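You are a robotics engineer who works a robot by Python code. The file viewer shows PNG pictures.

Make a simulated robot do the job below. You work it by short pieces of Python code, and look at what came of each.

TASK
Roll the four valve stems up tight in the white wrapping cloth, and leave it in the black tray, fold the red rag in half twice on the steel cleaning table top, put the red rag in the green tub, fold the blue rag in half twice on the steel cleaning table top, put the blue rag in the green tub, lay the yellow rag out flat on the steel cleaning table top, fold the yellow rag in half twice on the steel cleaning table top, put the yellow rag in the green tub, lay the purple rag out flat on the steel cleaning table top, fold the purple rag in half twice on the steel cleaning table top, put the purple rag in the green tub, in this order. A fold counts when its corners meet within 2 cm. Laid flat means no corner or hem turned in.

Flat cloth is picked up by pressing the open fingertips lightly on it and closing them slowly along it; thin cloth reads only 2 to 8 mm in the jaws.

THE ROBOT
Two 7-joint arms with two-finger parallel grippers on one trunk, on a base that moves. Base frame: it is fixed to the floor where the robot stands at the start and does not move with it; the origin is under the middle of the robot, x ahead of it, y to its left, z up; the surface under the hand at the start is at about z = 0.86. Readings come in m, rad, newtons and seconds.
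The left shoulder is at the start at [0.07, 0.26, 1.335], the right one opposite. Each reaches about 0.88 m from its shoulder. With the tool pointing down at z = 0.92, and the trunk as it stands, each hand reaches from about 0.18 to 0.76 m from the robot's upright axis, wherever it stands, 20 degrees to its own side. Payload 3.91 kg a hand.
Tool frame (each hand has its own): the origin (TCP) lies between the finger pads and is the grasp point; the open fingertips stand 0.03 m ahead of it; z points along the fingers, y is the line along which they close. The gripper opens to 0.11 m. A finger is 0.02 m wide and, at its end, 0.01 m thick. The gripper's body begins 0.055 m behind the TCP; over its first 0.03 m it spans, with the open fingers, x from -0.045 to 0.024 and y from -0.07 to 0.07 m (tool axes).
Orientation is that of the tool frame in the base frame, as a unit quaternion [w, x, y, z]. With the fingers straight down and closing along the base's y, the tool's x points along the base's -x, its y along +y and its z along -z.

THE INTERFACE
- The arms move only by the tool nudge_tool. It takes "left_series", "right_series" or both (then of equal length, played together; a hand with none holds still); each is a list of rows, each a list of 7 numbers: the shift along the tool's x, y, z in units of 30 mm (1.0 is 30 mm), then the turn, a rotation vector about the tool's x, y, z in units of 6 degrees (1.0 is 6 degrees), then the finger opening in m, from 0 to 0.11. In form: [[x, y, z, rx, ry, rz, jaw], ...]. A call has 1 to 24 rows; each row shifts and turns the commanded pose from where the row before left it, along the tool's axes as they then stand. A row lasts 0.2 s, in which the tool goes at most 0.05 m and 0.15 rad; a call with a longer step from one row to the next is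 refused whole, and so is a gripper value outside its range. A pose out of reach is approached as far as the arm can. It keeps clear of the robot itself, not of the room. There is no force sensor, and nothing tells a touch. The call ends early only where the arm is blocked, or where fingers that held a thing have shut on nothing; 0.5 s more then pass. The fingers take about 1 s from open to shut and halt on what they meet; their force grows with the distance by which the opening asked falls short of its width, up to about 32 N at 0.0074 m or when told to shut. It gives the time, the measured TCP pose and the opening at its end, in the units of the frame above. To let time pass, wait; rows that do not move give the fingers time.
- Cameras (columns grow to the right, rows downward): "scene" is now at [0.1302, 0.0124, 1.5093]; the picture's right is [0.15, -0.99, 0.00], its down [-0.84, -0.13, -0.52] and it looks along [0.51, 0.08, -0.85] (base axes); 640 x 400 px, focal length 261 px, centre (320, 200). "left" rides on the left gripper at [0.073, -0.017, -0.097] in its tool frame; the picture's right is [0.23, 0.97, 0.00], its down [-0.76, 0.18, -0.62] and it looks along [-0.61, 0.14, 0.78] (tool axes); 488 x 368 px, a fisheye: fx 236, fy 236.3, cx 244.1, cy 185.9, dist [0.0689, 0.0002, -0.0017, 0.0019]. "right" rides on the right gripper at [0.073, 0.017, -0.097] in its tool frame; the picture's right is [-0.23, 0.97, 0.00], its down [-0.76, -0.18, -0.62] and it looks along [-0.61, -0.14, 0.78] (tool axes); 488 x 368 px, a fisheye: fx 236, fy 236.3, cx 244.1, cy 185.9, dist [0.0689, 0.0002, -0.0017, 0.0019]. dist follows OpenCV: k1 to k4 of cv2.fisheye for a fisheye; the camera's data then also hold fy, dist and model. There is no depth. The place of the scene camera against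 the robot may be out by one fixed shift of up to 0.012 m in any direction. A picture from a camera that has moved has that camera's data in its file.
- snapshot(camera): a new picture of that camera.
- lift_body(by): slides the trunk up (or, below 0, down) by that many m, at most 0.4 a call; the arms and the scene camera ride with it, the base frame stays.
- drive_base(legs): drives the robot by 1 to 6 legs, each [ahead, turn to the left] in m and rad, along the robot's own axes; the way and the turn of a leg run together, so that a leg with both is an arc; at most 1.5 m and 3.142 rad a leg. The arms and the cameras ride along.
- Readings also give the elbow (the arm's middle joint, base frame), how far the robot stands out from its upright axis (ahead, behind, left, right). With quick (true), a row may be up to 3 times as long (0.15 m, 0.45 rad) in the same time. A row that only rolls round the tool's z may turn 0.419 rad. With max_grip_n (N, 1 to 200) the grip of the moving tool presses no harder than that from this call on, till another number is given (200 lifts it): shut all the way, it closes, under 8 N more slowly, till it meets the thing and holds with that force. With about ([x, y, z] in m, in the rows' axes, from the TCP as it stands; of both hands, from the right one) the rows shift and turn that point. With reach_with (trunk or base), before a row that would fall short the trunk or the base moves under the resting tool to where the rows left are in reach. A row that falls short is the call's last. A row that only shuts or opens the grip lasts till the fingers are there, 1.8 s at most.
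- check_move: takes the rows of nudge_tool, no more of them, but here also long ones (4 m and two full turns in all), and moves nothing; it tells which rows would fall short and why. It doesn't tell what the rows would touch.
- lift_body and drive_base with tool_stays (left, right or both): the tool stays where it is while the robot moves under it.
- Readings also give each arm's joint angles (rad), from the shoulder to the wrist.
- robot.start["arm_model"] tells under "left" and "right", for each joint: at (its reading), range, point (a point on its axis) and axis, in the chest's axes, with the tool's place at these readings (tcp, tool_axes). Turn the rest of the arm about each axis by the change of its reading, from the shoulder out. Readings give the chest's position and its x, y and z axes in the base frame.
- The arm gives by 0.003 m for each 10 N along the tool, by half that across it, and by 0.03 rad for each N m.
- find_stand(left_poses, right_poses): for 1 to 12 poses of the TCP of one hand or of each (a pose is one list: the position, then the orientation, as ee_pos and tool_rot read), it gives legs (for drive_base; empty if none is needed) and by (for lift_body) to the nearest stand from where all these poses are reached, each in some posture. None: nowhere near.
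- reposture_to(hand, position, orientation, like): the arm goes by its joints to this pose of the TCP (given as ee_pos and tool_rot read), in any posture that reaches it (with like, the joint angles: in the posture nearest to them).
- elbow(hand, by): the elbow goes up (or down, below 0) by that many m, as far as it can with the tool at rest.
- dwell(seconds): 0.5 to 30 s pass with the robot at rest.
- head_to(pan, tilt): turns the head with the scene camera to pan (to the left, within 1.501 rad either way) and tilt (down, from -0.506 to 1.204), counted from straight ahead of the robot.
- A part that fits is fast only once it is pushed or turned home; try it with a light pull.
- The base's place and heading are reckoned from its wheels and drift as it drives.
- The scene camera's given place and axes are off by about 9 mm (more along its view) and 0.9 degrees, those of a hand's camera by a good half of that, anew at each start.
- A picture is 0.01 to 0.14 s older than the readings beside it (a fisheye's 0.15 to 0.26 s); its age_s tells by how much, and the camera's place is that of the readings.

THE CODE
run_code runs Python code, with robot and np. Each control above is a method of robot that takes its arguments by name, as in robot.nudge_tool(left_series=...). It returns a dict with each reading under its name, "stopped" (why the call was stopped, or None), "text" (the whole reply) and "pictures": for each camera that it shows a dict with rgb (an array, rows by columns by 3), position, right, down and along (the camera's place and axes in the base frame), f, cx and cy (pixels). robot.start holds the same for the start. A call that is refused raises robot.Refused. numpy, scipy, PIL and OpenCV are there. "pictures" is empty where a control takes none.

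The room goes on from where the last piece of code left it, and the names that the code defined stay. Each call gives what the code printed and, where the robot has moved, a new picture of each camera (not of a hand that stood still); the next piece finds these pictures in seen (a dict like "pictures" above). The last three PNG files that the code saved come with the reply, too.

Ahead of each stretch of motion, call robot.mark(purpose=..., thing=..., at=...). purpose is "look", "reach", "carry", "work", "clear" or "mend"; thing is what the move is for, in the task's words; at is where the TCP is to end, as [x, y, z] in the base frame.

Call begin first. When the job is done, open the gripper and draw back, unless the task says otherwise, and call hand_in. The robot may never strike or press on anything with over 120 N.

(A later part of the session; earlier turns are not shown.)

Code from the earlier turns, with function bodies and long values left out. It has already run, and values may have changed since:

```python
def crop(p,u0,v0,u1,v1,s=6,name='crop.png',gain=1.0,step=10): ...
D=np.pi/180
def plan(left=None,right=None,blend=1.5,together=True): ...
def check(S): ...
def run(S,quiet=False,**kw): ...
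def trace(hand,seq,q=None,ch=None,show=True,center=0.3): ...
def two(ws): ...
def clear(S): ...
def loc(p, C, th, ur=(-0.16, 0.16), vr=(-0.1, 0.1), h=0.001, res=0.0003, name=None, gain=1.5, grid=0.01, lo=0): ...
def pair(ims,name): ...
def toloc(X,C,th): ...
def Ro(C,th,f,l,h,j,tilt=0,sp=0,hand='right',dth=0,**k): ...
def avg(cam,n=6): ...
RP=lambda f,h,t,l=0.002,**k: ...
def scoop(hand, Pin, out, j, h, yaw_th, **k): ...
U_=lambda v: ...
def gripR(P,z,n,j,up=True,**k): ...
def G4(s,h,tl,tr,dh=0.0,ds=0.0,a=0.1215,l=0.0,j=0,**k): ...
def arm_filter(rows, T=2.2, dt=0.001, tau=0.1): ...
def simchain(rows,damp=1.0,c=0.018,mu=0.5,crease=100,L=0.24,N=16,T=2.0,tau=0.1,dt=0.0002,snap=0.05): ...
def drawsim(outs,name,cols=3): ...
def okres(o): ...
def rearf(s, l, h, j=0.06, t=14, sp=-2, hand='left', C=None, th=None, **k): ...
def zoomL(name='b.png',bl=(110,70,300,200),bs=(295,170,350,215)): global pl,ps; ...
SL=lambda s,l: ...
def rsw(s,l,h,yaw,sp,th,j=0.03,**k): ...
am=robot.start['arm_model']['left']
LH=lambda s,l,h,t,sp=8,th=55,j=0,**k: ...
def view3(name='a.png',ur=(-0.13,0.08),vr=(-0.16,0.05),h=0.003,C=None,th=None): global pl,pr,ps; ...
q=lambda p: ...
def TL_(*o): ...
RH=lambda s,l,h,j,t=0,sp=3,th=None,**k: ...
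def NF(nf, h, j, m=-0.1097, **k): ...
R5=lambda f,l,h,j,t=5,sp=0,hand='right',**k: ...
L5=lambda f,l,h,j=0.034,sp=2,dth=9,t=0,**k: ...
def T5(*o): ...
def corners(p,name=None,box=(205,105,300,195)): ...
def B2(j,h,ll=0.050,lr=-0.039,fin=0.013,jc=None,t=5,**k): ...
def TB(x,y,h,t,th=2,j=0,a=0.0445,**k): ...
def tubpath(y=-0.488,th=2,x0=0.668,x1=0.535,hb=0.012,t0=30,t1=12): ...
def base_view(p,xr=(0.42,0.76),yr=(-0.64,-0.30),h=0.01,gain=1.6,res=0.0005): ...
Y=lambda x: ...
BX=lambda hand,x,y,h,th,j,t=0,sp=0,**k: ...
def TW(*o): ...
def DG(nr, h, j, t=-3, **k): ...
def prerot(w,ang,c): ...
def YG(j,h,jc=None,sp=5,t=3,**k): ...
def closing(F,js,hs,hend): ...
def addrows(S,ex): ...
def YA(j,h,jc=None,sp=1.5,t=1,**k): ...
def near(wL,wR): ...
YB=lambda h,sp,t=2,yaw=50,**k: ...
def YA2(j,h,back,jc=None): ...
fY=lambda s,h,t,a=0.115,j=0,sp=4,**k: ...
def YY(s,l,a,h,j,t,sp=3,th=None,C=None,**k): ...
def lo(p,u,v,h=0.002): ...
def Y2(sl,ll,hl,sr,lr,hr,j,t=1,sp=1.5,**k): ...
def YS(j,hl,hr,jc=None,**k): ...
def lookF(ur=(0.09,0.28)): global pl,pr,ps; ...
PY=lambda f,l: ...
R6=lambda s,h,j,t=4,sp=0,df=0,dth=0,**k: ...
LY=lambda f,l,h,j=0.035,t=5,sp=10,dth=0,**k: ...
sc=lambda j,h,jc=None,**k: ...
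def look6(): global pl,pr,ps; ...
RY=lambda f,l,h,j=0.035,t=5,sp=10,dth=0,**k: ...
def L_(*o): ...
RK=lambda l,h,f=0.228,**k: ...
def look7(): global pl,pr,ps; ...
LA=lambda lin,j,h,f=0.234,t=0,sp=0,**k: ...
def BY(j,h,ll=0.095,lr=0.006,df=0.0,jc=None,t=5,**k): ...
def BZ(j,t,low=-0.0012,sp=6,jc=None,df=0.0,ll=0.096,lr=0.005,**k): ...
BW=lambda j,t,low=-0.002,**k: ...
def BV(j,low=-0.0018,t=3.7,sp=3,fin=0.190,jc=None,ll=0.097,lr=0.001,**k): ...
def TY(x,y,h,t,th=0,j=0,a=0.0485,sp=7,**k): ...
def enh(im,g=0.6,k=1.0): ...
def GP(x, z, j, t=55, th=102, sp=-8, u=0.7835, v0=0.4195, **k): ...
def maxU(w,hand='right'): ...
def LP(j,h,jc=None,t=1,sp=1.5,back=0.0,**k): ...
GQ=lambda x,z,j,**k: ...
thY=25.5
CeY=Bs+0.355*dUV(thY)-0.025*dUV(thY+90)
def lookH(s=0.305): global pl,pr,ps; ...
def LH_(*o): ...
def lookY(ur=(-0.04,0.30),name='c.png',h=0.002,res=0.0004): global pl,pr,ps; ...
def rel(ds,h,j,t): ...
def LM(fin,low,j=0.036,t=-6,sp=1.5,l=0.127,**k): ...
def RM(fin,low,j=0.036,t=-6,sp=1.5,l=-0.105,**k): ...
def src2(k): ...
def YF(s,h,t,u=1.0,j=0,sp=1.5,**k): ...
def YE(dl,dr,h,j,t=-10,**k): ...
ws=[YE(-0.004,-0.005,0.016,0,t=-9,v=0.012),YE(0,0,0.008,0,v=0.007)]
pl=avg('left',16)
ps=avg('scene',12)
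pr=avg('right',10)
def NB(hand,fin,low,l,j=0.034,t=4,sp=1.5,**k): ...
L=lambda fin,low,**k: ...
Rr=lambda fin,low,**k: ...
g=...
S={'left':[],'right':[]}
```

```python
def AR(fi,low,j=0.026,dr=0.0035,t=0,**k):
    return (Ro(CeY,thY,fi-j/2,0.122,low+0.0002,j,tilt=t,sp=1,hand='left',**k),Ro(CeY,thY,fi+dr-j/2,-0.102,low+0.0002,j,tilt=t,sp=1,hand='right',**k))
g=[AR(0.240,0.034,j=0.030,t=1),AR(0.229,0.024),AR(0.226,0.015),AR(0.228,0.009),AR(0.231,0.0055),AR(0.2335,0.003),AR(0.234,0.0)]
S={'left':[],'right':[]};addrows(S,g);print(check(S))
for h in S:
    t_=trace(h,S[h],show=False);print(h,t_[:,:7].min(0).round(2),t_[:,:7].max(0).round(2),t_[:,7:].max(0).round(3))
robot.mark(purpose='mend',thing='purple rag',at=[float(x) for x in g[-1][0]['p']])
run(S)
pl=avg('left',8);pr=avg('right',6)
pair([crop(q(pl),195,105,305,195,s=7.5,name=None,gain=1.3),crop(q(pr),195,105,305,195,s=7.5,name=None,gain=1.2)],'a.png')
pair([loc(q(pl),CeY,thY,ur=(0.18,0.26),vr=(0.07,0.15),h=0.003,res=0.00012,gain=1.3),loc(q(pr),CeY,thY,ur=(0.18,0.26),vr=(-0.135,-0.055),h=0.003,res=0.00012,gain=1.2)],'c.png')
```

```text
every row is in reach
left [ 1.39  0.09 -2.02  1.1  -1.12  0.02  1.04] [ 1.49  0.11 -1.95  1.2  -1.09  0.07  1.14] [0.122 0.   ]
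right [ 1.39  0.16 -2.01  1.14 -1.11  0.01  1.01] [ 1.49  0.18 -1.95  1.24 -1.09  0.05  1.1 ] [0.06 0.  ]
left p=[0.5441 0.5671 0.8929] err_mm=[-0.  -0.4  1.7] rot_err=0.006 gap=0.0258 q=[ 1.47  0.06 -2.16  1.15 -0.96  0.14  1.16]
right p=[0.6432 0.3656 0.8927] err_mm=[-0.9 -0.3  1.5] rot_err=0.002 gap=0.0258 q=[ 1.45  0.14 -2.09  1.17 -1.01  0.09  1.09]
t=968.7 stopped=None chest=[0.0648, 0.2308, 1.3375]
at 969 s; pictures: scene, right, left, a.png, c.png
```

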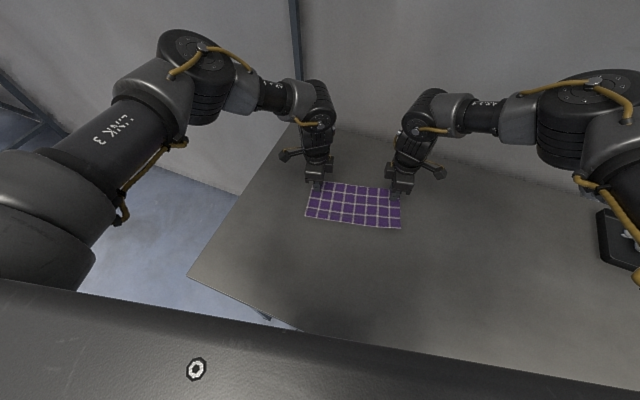

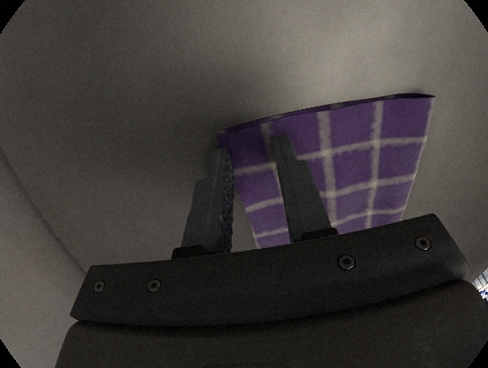

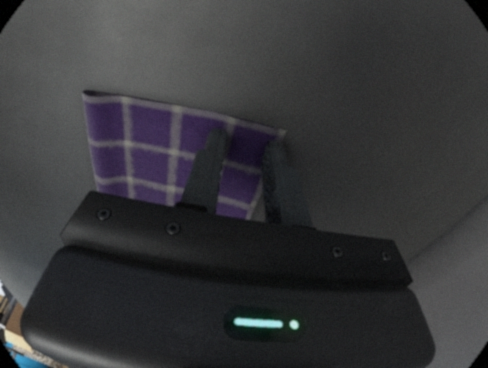

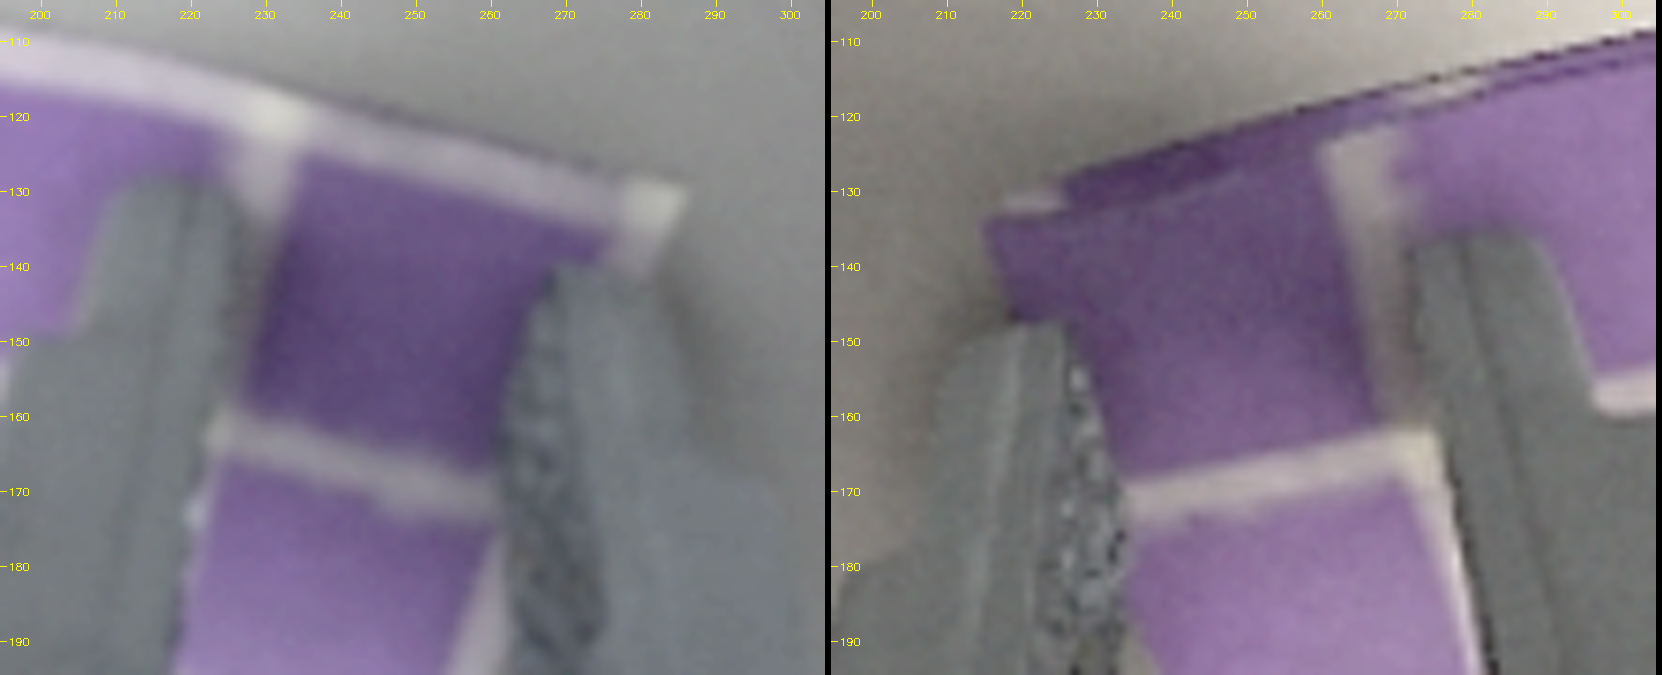

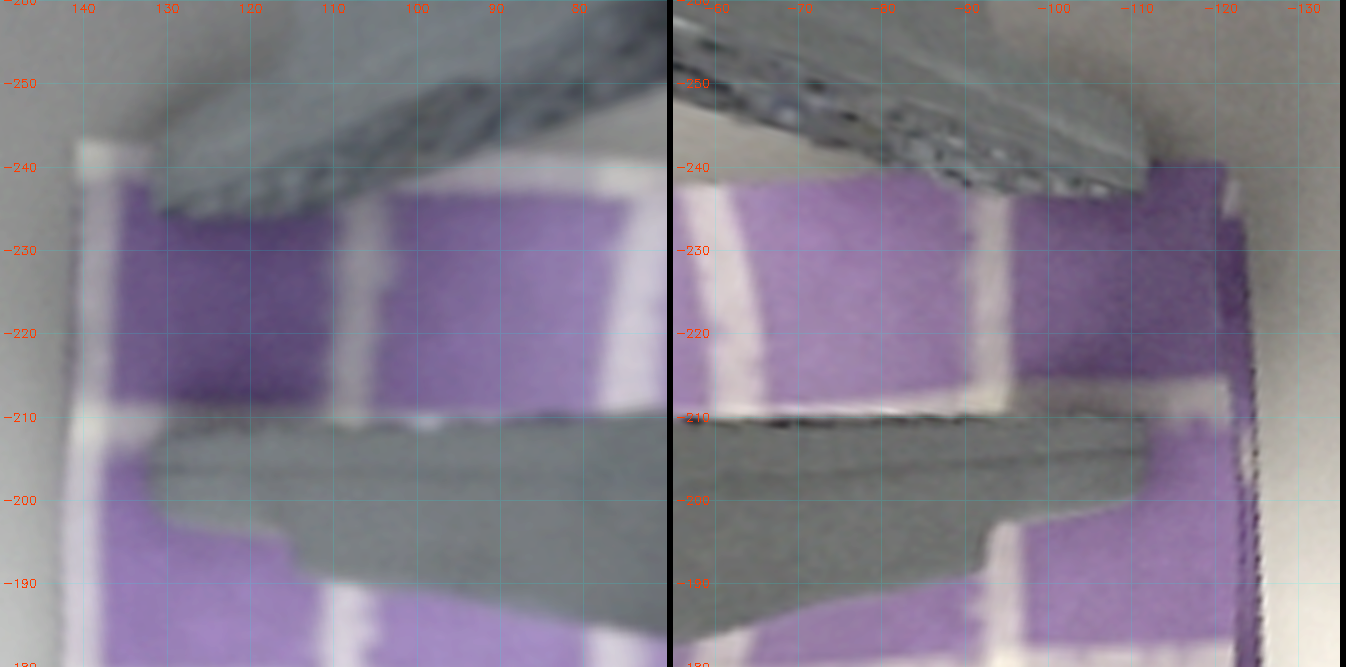

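```python
g=[AR(0.2325,0.0002,j=0.023),AR(0.231,0.0004,j=0.0195),AR(0.231,0.0004,j=0.0195)]
S={'left':[],'right':[]};addrows(S,g);run(S)
def lookA():
    global pl,pr
    pl=avg('left',8);pr=avg('right',6)
    pair([crop(q(pl),195,105,305,195,s=7.5,name=None,gain=1.3),crop(q(pr),195,105,305,195,s=7.5,name=None,gain=1.2)],'a.png')
    pair([loc(q(pl),CeY,thY,ur=(0.18,0.26),vr=(0.07,0.15),h=0.003,res=0.00012,gain=1.3),loc(q(pr),CeY,thY,ur=(0.18,0.26),vr=(-0.135,-0.055),h=0.003,res=0.00012,gain=1.2)],'c.png')
lookA()
```

```text
left p=[0.5445 0.567  0.893 ] err_mm=[ 0.2 -0.6  1.4] rot_err=0.007 gap=0.0194 q=[ 1.47  0.05 -2.16  1.14 -0.97  0.14  1.16]
right p=[0.6437 0.3657 0.8927] err_mm=[-0.7 -0.3  1.1] rot_err=0.002 gap=0.0190 q=[ 1.45  0.14 -2.09  1.17 -1.02  0.09  1.09]
t=969.9 stopped=None chest=[0.0651, 0.231, 1.3373]
at 970 s; pictures: scene, right, left, a.png, c.png
```

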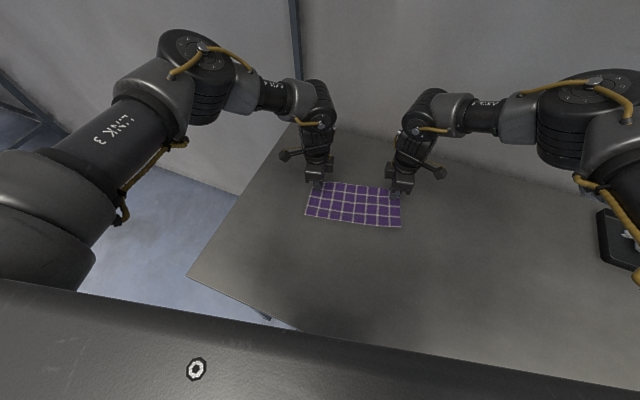

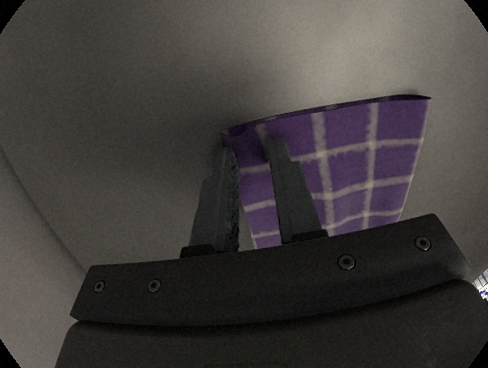

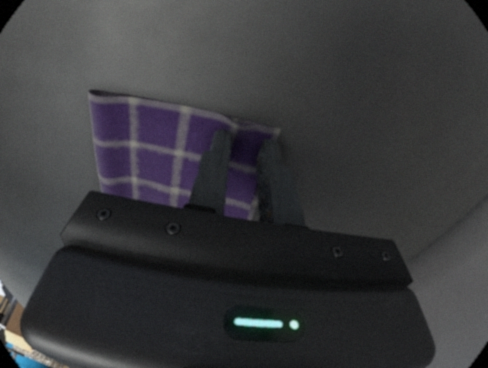

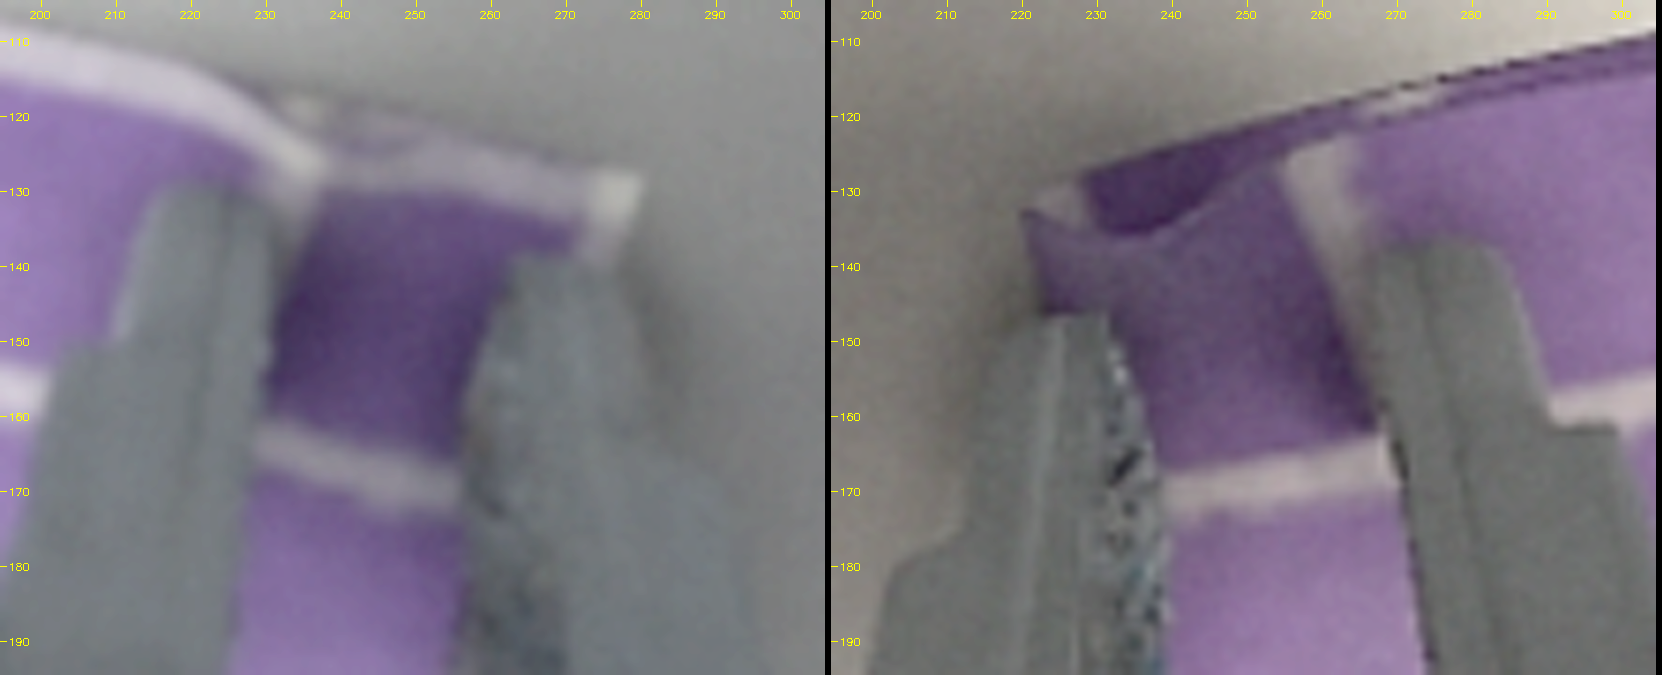

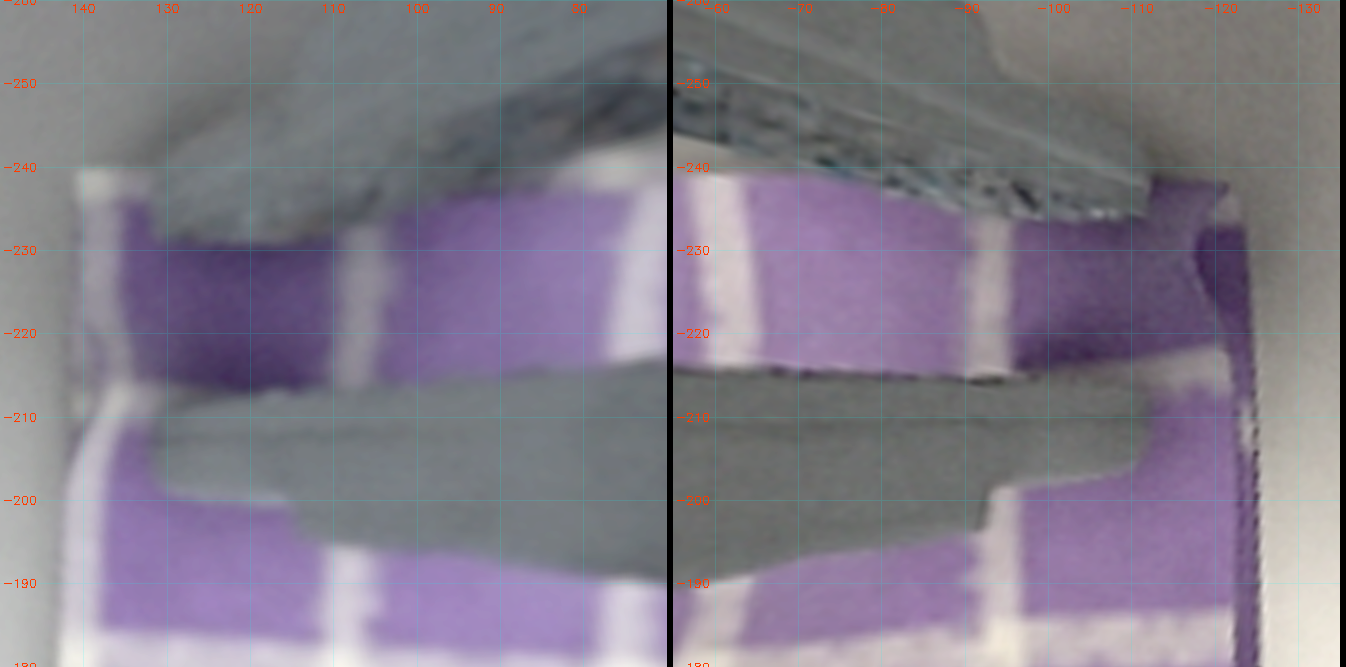

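```python
g=[AR(0.229,0.0008,j=0.0155),AR(0.229,0.0010,j=0.0155)]
S={'left':[],'right':[]};addrows(S,g);run(S);lookA()
```

```text
left p=[0.5443 0.5674 0.893 ] err_mm=[-0.  -0.2  0.8] rot_err=0.007 gap=0.0146 q=[ 1.47  0.06 -2.16  1.15 -0.97  0.14  1.16]
right p=[0.6436 0.3657 0.8928] err_mm=[-0.8 -0.3  0.6] rot_err=0.002 gap=0.0146 q=[ 1.45  0.14 -2.09  1.17 -1.02  0.09  1.09]
t=970.7 stopped=None chest=[0.0653, 0.2309, 1.3373]
at 971 s; pictures: scene, right, left, a.png, c.png
```

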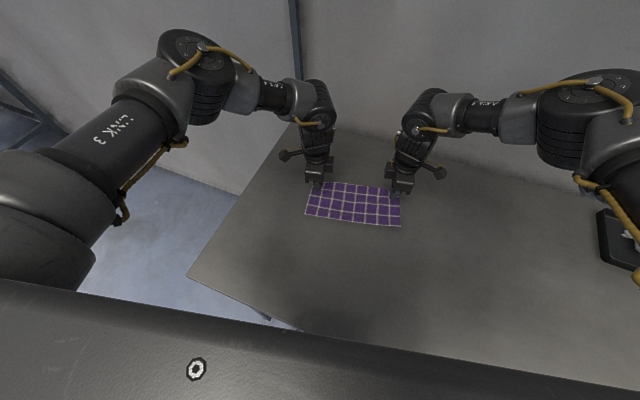

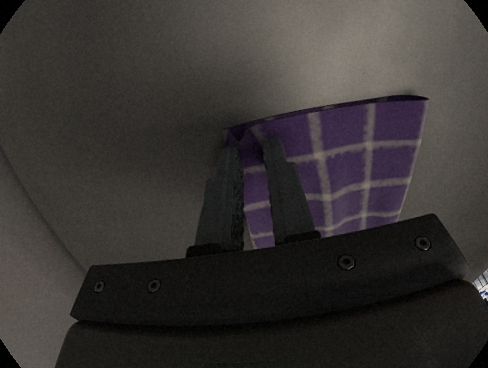

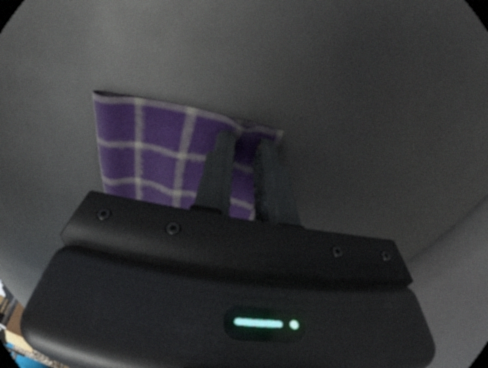

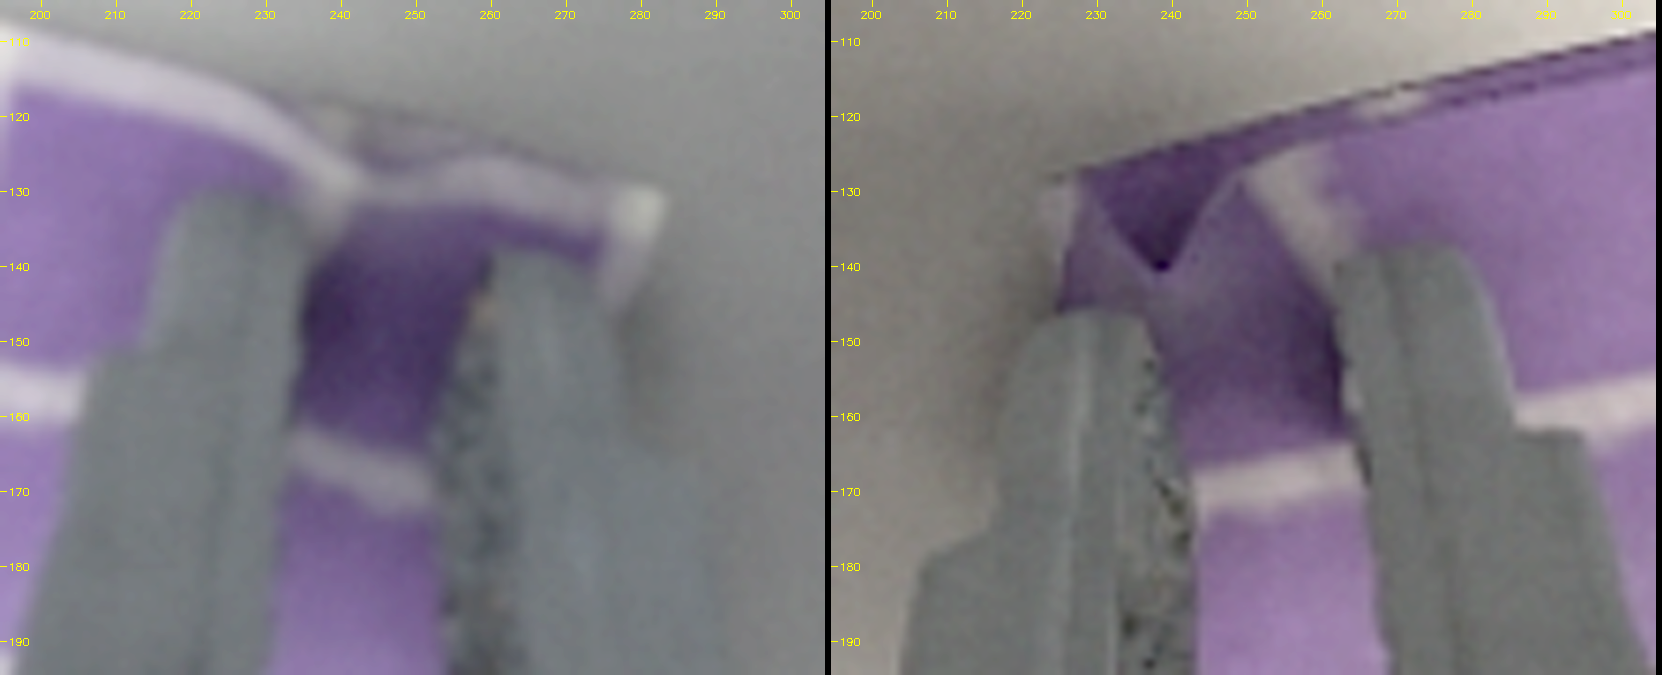

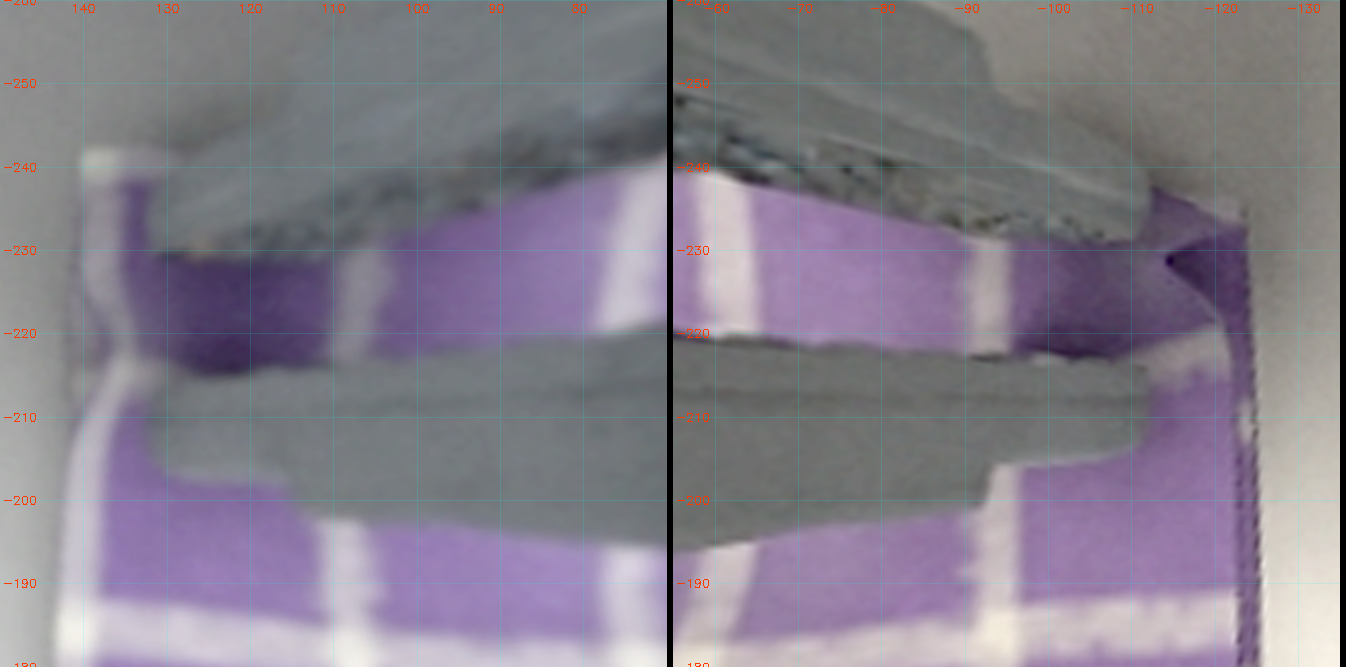

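```python
g=[AR(0.231,0.0010,j=0.019),AR(0.233,0.0010,j=0.023),AR(0.235,0.0010,j=0.027),AR(0.235,0.0012,j=0.027),AR(0.235,0.007,j=0.027),AR(0.237,0.022,j=0.031),AR(0.240,0.042,j=0.035)]
robot.mark(purpose='clear',thing='purple rag',at=[float(x) for x in g[-1][0]['p']])
S={'left':[],'right':[]};addrows(S,g);run(S)
lookF(ur=(0.08,0.27))
pair([crop(q(pl),205,85,295,195,s=8,name=None,gain=1.3),crop(q(pr),205,85,295,195,s=8,name=None,gain=1.2)],'a.png')
```

```text
left p=[0.5462 0.5685 0.9328] err_mm=[ 0.7  0.4 -0.4] rot_err=0.002 gap=0.0354 q=[ 1.56  0.08 -2.14  1.24 -1.    0.17  1.21]
right p=[0.6458 0.3669 0.9332] err_mm=[0.3 0.4 0. ] rot_err=0.001 gap=0.0347 q=[ 1.54  0.17 -2.08  1.26 -1.05  0.12  1.14]
t=973.0 stopped=None chest=[0.0664, 0.2316, 1.3359]
at 973 s; pictures: scene, right, left, c.png, d.png, a.png
```

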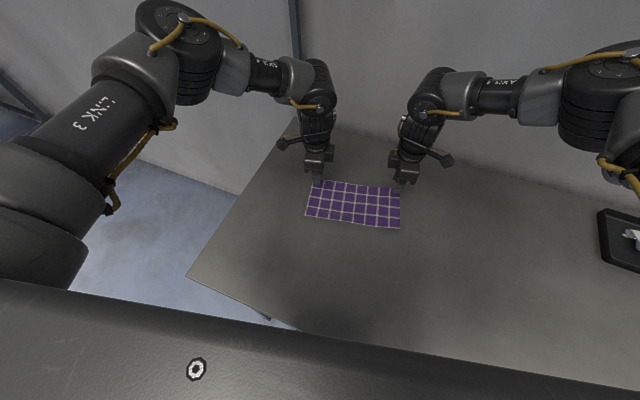

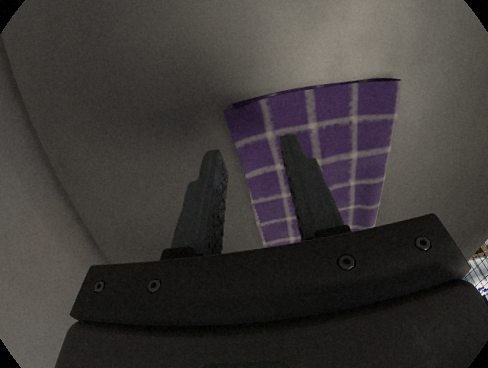

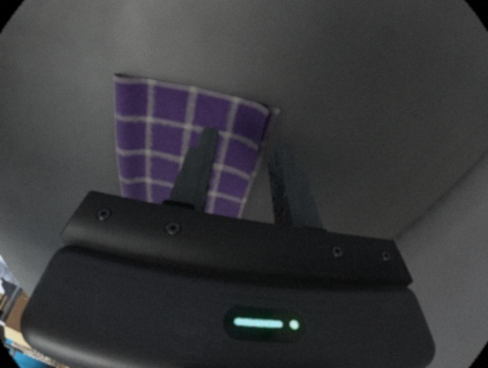

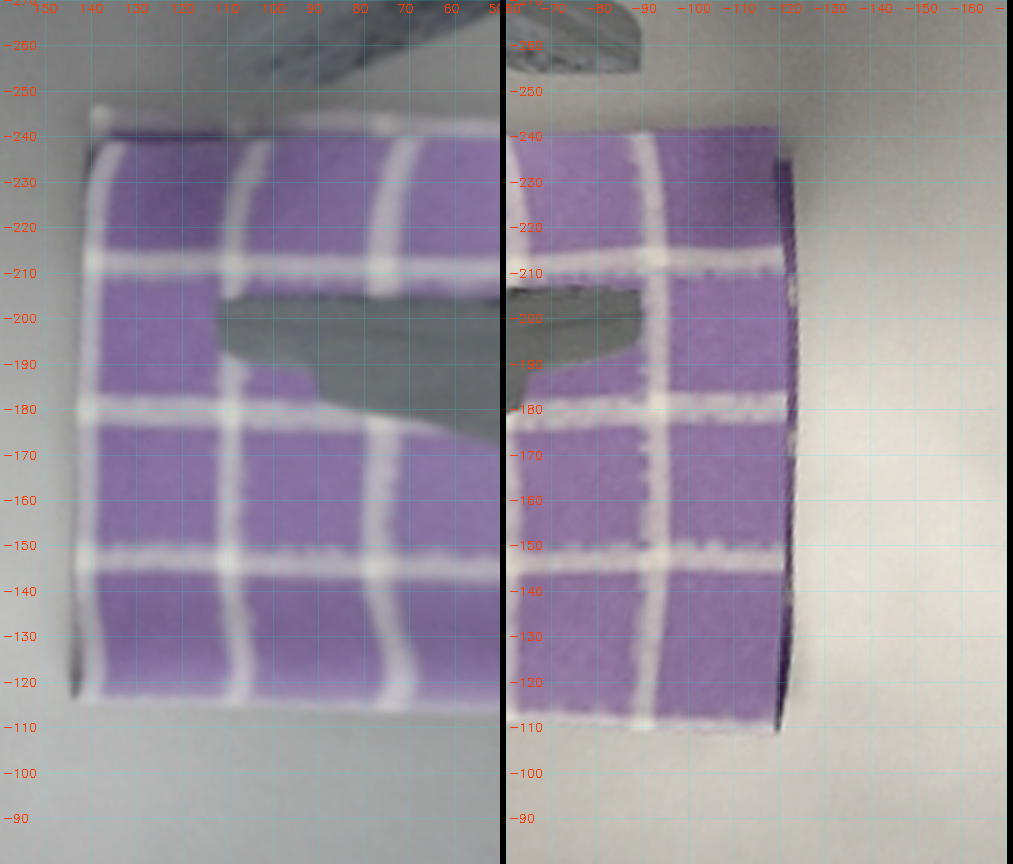

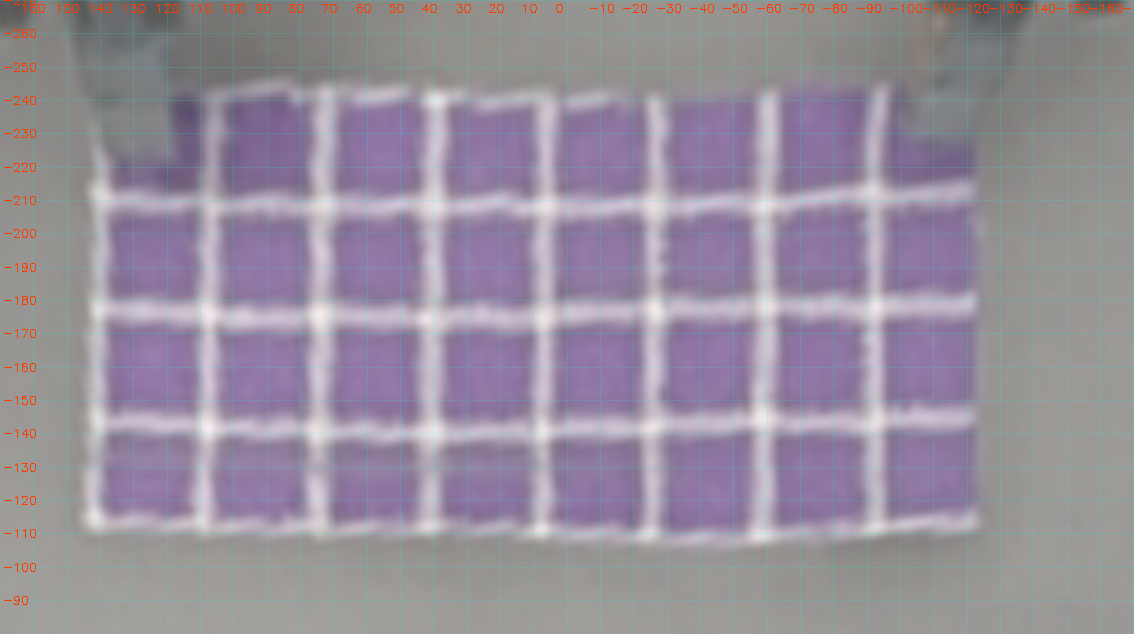

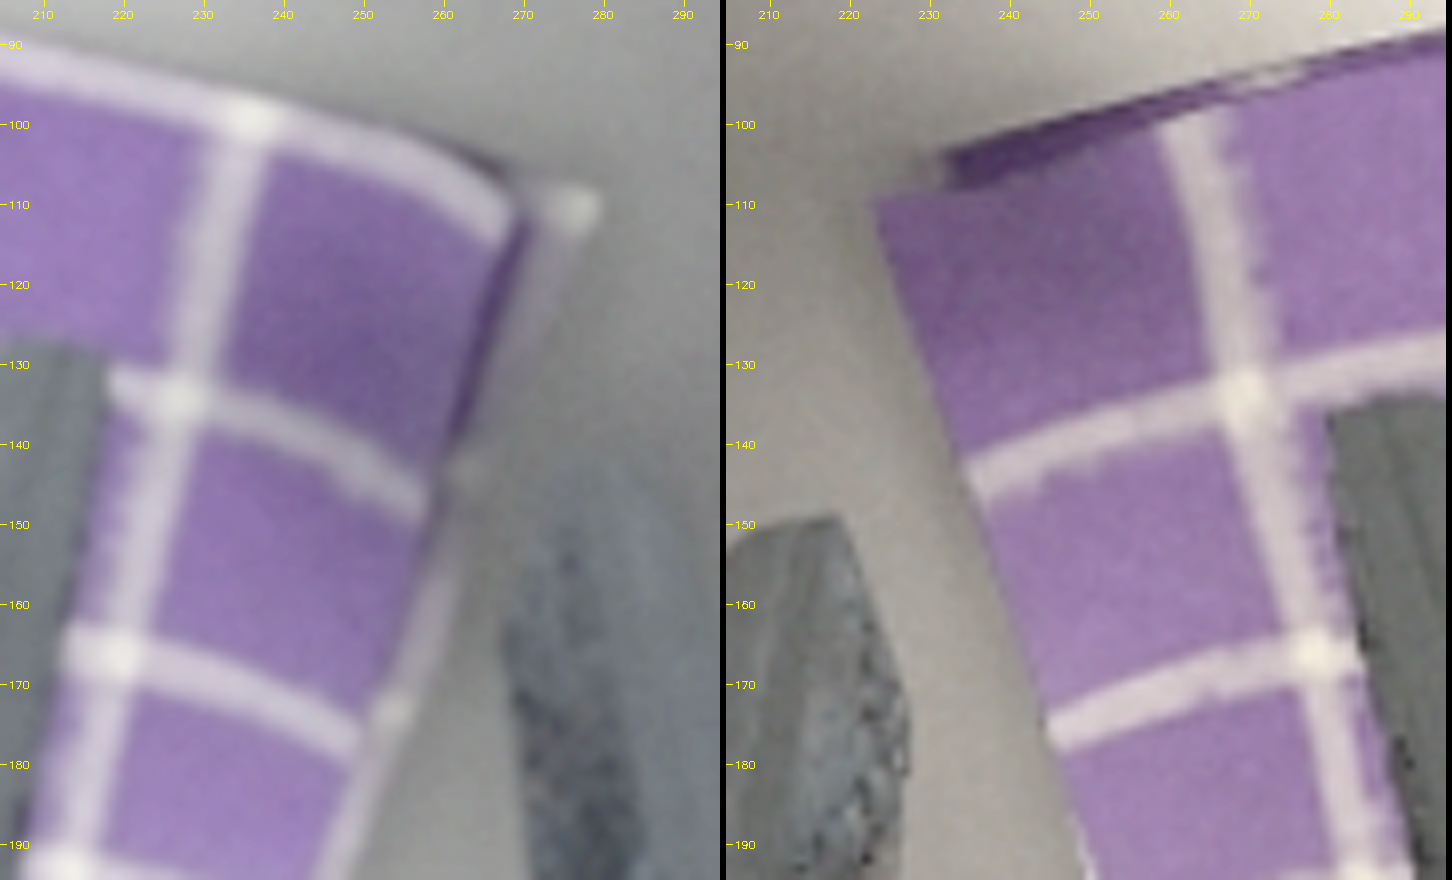

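```python
E6=PY(0.178,-0.1235);th6=thY+89.3
wl=[LY(0.17,0.20,0.07,t=2,sp=6,dth=8,v=0.03),LY(0.10,0.25,0.075,t=5,sp=10,dth=15,v=0.03)]
wr=[R6(0.012,0.048,0.038,t=1,df=0.028,dth=-45),R6(0.0095,0.022,0.040),R6(0.0095,0.007,0.040,v=0.012),R6(0.0095,0.0006,0.040,v=0.005)]
S=plan(left=wl,right=wr,together=False);print(len(S['left']),check(S),clear(S).min())
fold=[R6(0.036,0.030,0,t=4),R6(0.066,0.070,0,t=4),R6(0.100,0.099,0,t=4,sp=-1),R6(0.128,0.106,0,t=3,sp=-2),R6(0.159,0.093,0,t=3,sp=-3),R6(0.189,0.066,0,t=2,sp=-3),R6(0.203,0.056,0,t=0,sp=-4),R6(0.215,0.038,0,t=-1,sp=-6),R6(0.223,0.014,0,t=-1,sp=-7),R6(0.248,0.018,0,t=6,sp=-8)]
S2=plan(left=wl,right=wr+fold,together=False);print(check(S2),clear(S2).min())
t_=trace('right',S2['right'],show=False);print(t_[::3].round(2),t_[-1].round(2));print(trace('left',S['left'],show=False)[-1].round(2))
am=robot.start['arm_model']['right'];print([j['range'] for j in am['joints']])
```

```text
16 every row is in reach 0.14
every row is in reach 0.053
[[ 1.51  0.18 -2.03  1.26 -1.09  0.09  1.07  0.07  0.  ]
 [ 1.53  0.21 -2.03  1.34 -1.09  0.06  0.71  0.12  0.  ]
 [ 1.53  0.24 -2.03  1.42 -1.08  0.03  0.33  0.13  0.  ]
 [ 1.49  0.28 -2.    1.47 -1.06 -0.02 -0.09  0.14  0.  ]
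 [ 1.43  0.3  -1.97  1.46 -1.05 -0.06 -0.4   0.05  0.  ]
 [ 1.52  0.22 -1.99  1.49 -1.07  0.   -0.27  0.1   0.  ]
 [ 1.61 -0.06 -2.01  1.37 -1.09  0.08 -0.1   0.11  0.  ]
 [ 1.35 -0.26 -1.89  0.99 -1.15 -0.15 -0.28  0.11  0.  ]] [ 1.33 -0.24 -1.82  1.   -1.14 -0.2  -0.31  0.07  0.  ]
[ 1.51  0.71 -1.92  2.07 -1.06 -0.31  1.53  0.    0.  ]
Traceback (most recent call last):
  File "code497", line 8, in <module>
    am=robot.start['arm_model']['right'];print([j['range'] for j in am['joints']])
                                                                    ~~^^^^^^^^^^
KeyError: 'joints'
at 973 s; pictures: scene
```

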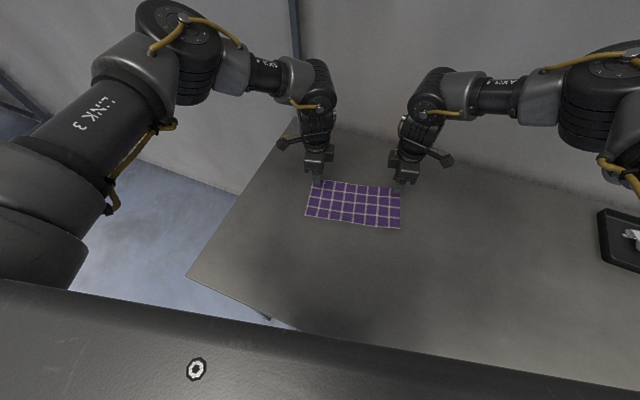

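```python
robot.mark(purpose='reach',thing='purple rag',at=[float(x) for x in wr[-1]['p']])
run(S)
pr=avg('right',4);pl=avg('left',3)
pair([crop(q(pr),140,20,340,230,s=4.5,name=None),loc(q(pr),E6,th6,ur=(-0.04,0.06),vr=(-0.08,0.08),h=0.002,res=0.0002,gain=1.1)],'a.png')
```

```text
left p=[0.3756 0.6334 0.9654] err_mm=[ 0.9  0.6 -0. ] rot_err=0.005 gap=0.0354 q=[ 1.62  0.67 -2.1   2.07 -0.93 -0.28  1.55]
right p=[0.608  0.3335 0.8919] err_mm=[-0.1 -0.2  0.4] rot_err=0.001 gap=0.0408 q=[ 1.52  0.24 -2.2   1.47 -0.86  0.03 -0.3 ]
t=977.0 stopped=None chest=[0.0658, 0.2314, 1.3356]
at 977 s; pictures: scene, right, left, a.png
```

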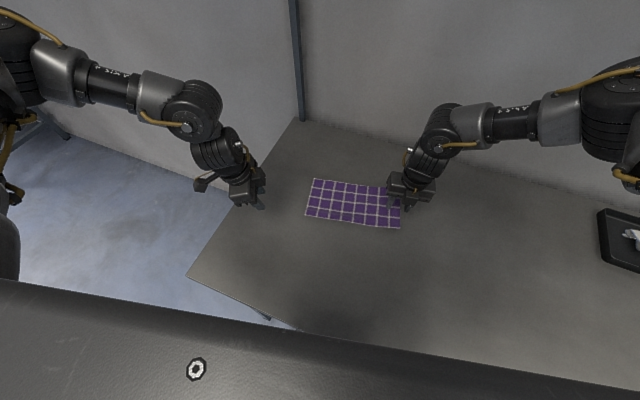

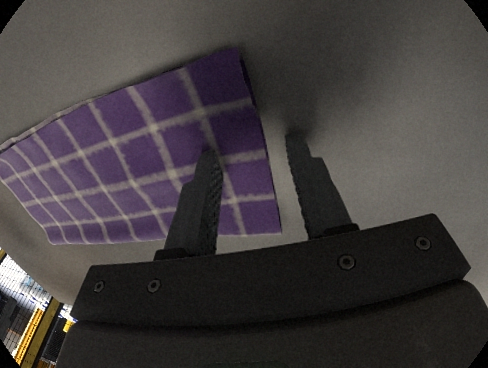

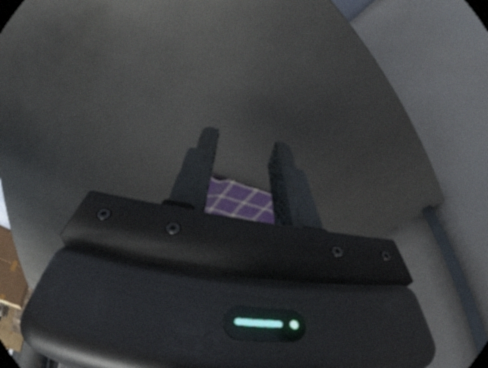

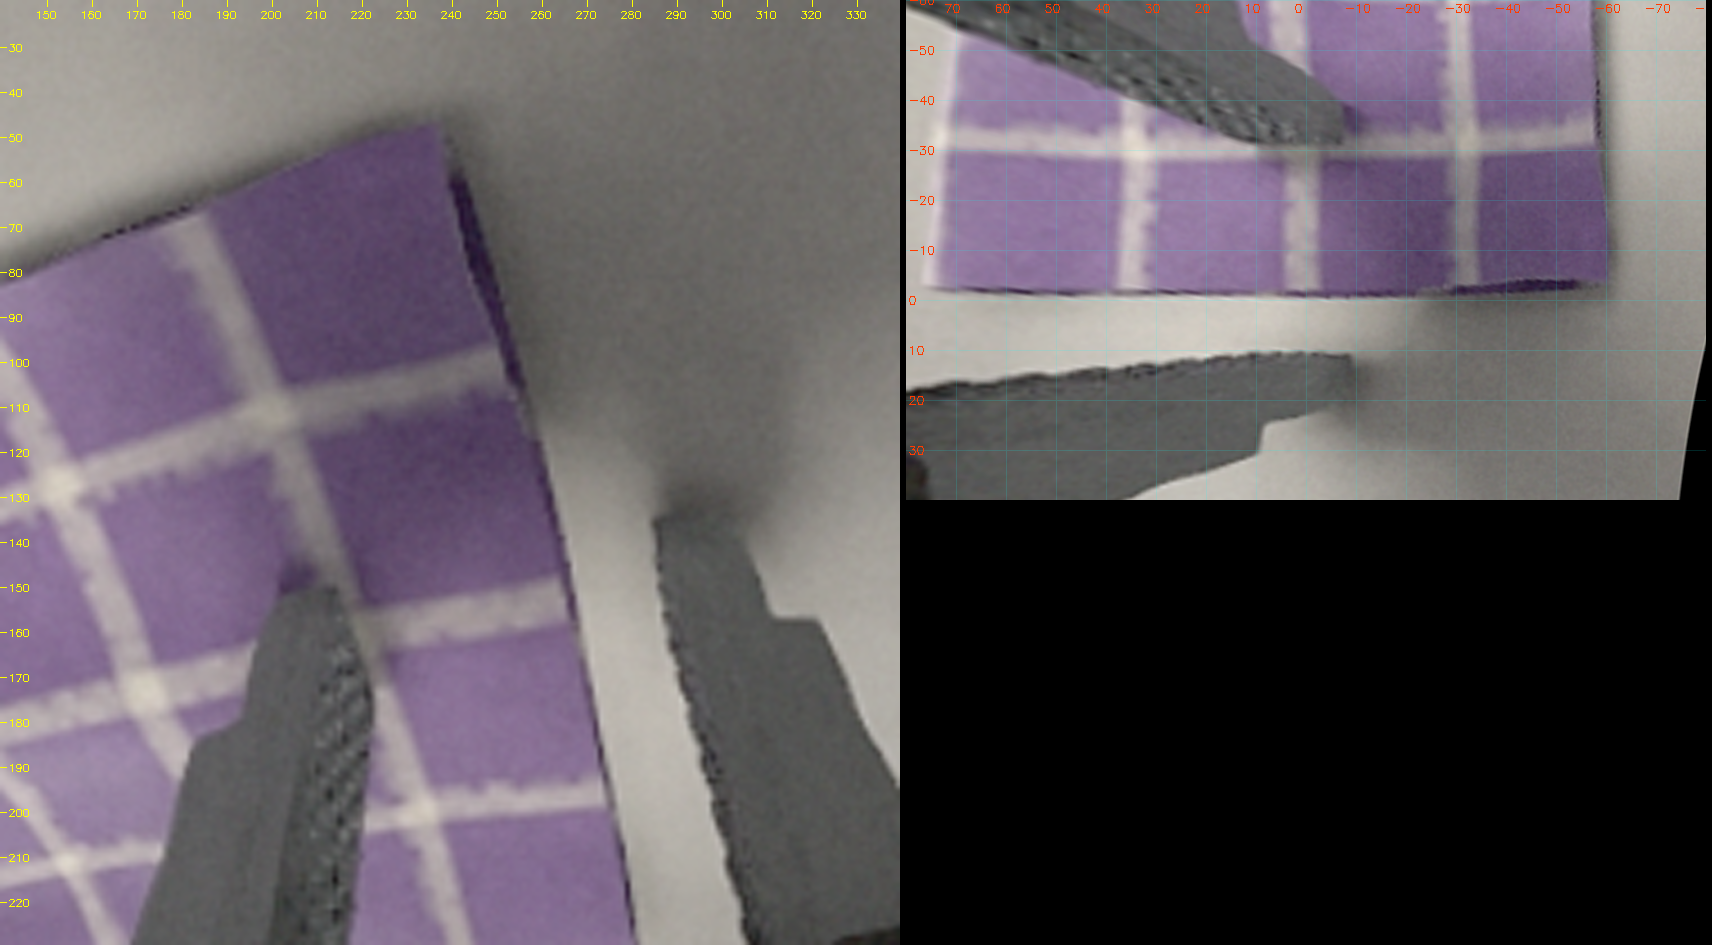

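```python
sc=lambda j,h,jc=None,**k:R6(0.0298-j/2,h,j if jc is None else jc,**k)
S={'right':[(w['p'],w['R'],w['j']) for w in (sc(0.035,0.0),sc(0.030,-0.0004),sc(0.025,-0.0006),sc(0.019,-0.0008),sc(0.014,-0.0008))]}
robot.mark(purpose='work',thing='purple rag',at=[float(x) for x in S['right'][-1][0]])
run(S)
pr=avg('right',5)
pair([crop(q(pr),170,30,310,240,s=4.5,name=None,gain=1.2),loc(q(pr),E6,th6,ur=(-0.02,0.08),vr=(-0.08,0.08),h=0.002,res=0.0002,gain=1.1)],'a.png')
```

```text
right p=[0.6025 0.3453 0.8913] err_mm=[-0.  -0.4  1.2] rot_err=0.001 gap=0.0133 q=[ 1.51  0.21 -2.19  1.45 -0.87  0.03 -0.29]
t=978.4 stopped=None chest=[0.0654, 0.2312, 1.3356]
at 978 s; pictures: scene, right, a.png
```

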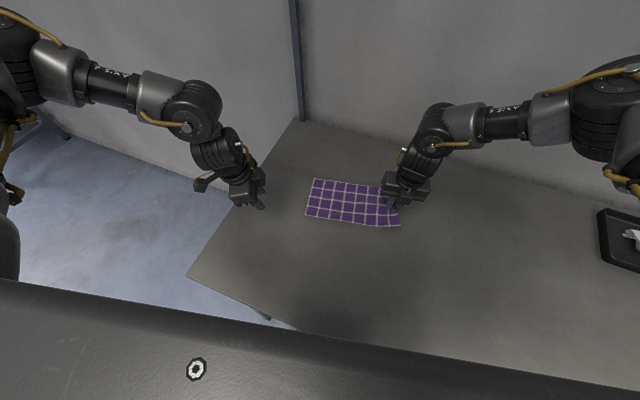

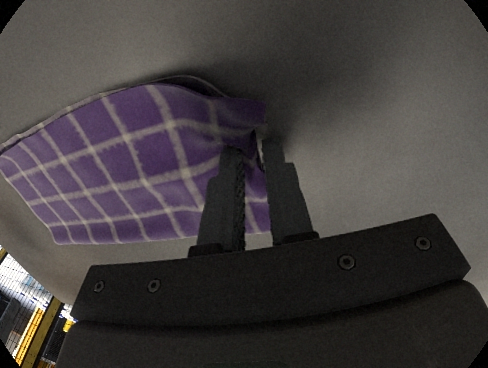

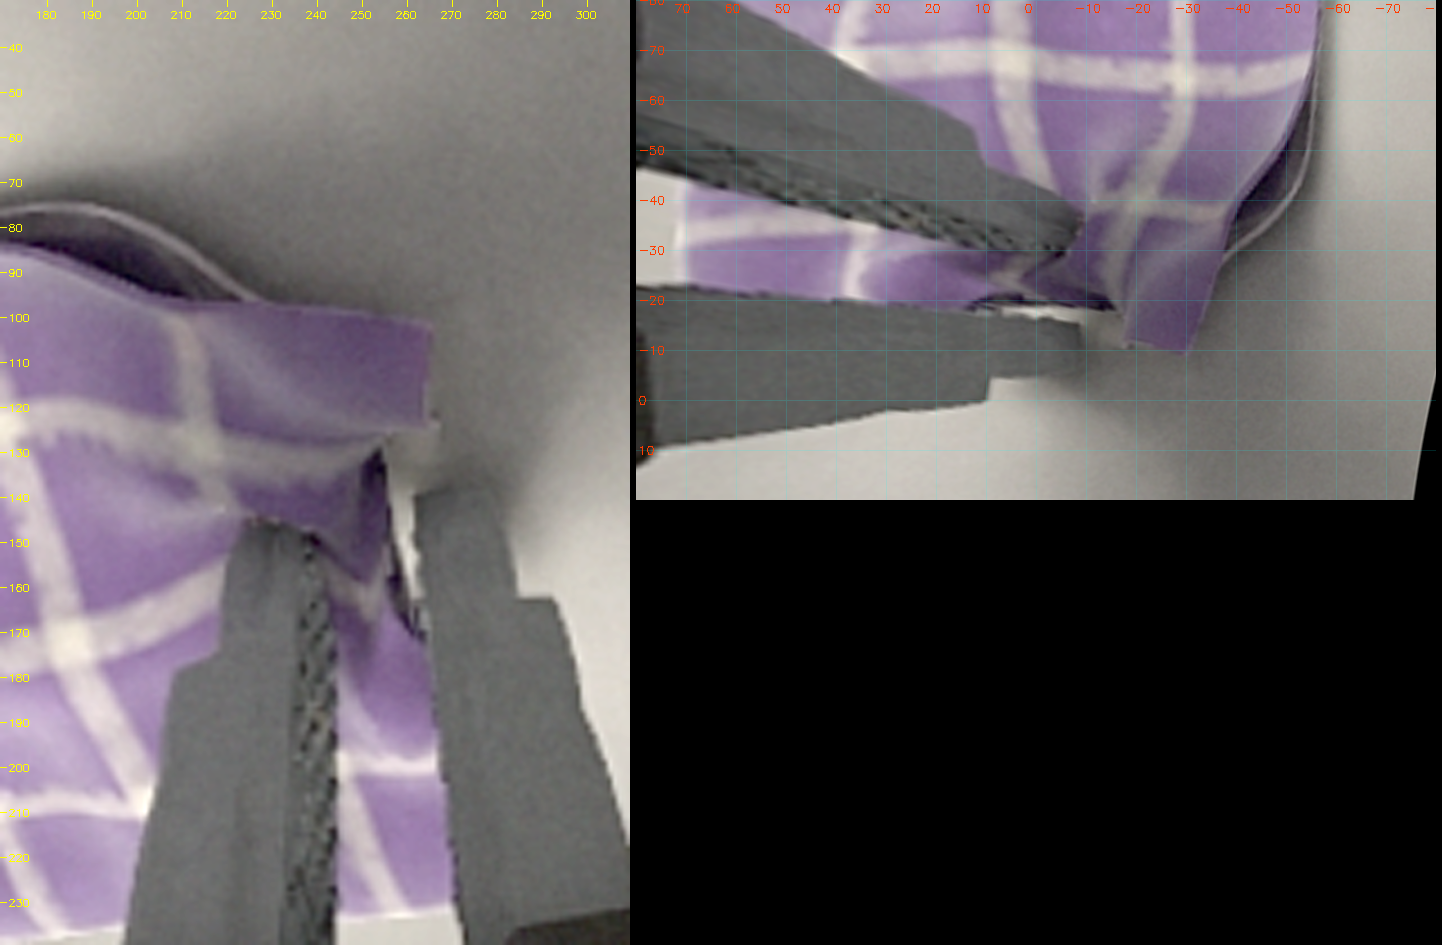

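```python
S={'right':[(w['p'],w['R'],w['j']) for w in (sc(0.008,-0.0006),sc(0.004,-0.0002,jc=0),sc(0.004,0.0004,jc=0),sc(0.004,0.001,jc=0),R6(0.028,0.005,0),R6(0.029,0.012,0),R6(0.032,0.021,0),R6(0.036,0.030,0))]}
run(S)
pr=avg('right',5);ps=avg('scene',6);pl=avg('left',4)
pair([crop(q(pr),130,20,330,240,s=4,name=None,gain=1.2),crop(q(ps),350,165,425,240,s=11,name=None,gain=1.1)],'a.png')
loc(q(ps),CeY,thY,ur=(0.09,0.28),vr=(-0.17,0.17),h=0.003,res=0.0003,gain=1.1,name='d.png');
```

```text
right p=[0.5967 0.3574 0.92  ] err_mm=[-0.3 -0.3 -0.9] rot_err=0.001 gap=0.0034 q=[ 1.56  0.2  -2.15  1.5  -0.92  0.05 -0.25]
t=980.3 stopped=None chest=[0.0657, 0.2314, 1.3356]
at 980 s; pictures: scene, right, a.png, d.png
```

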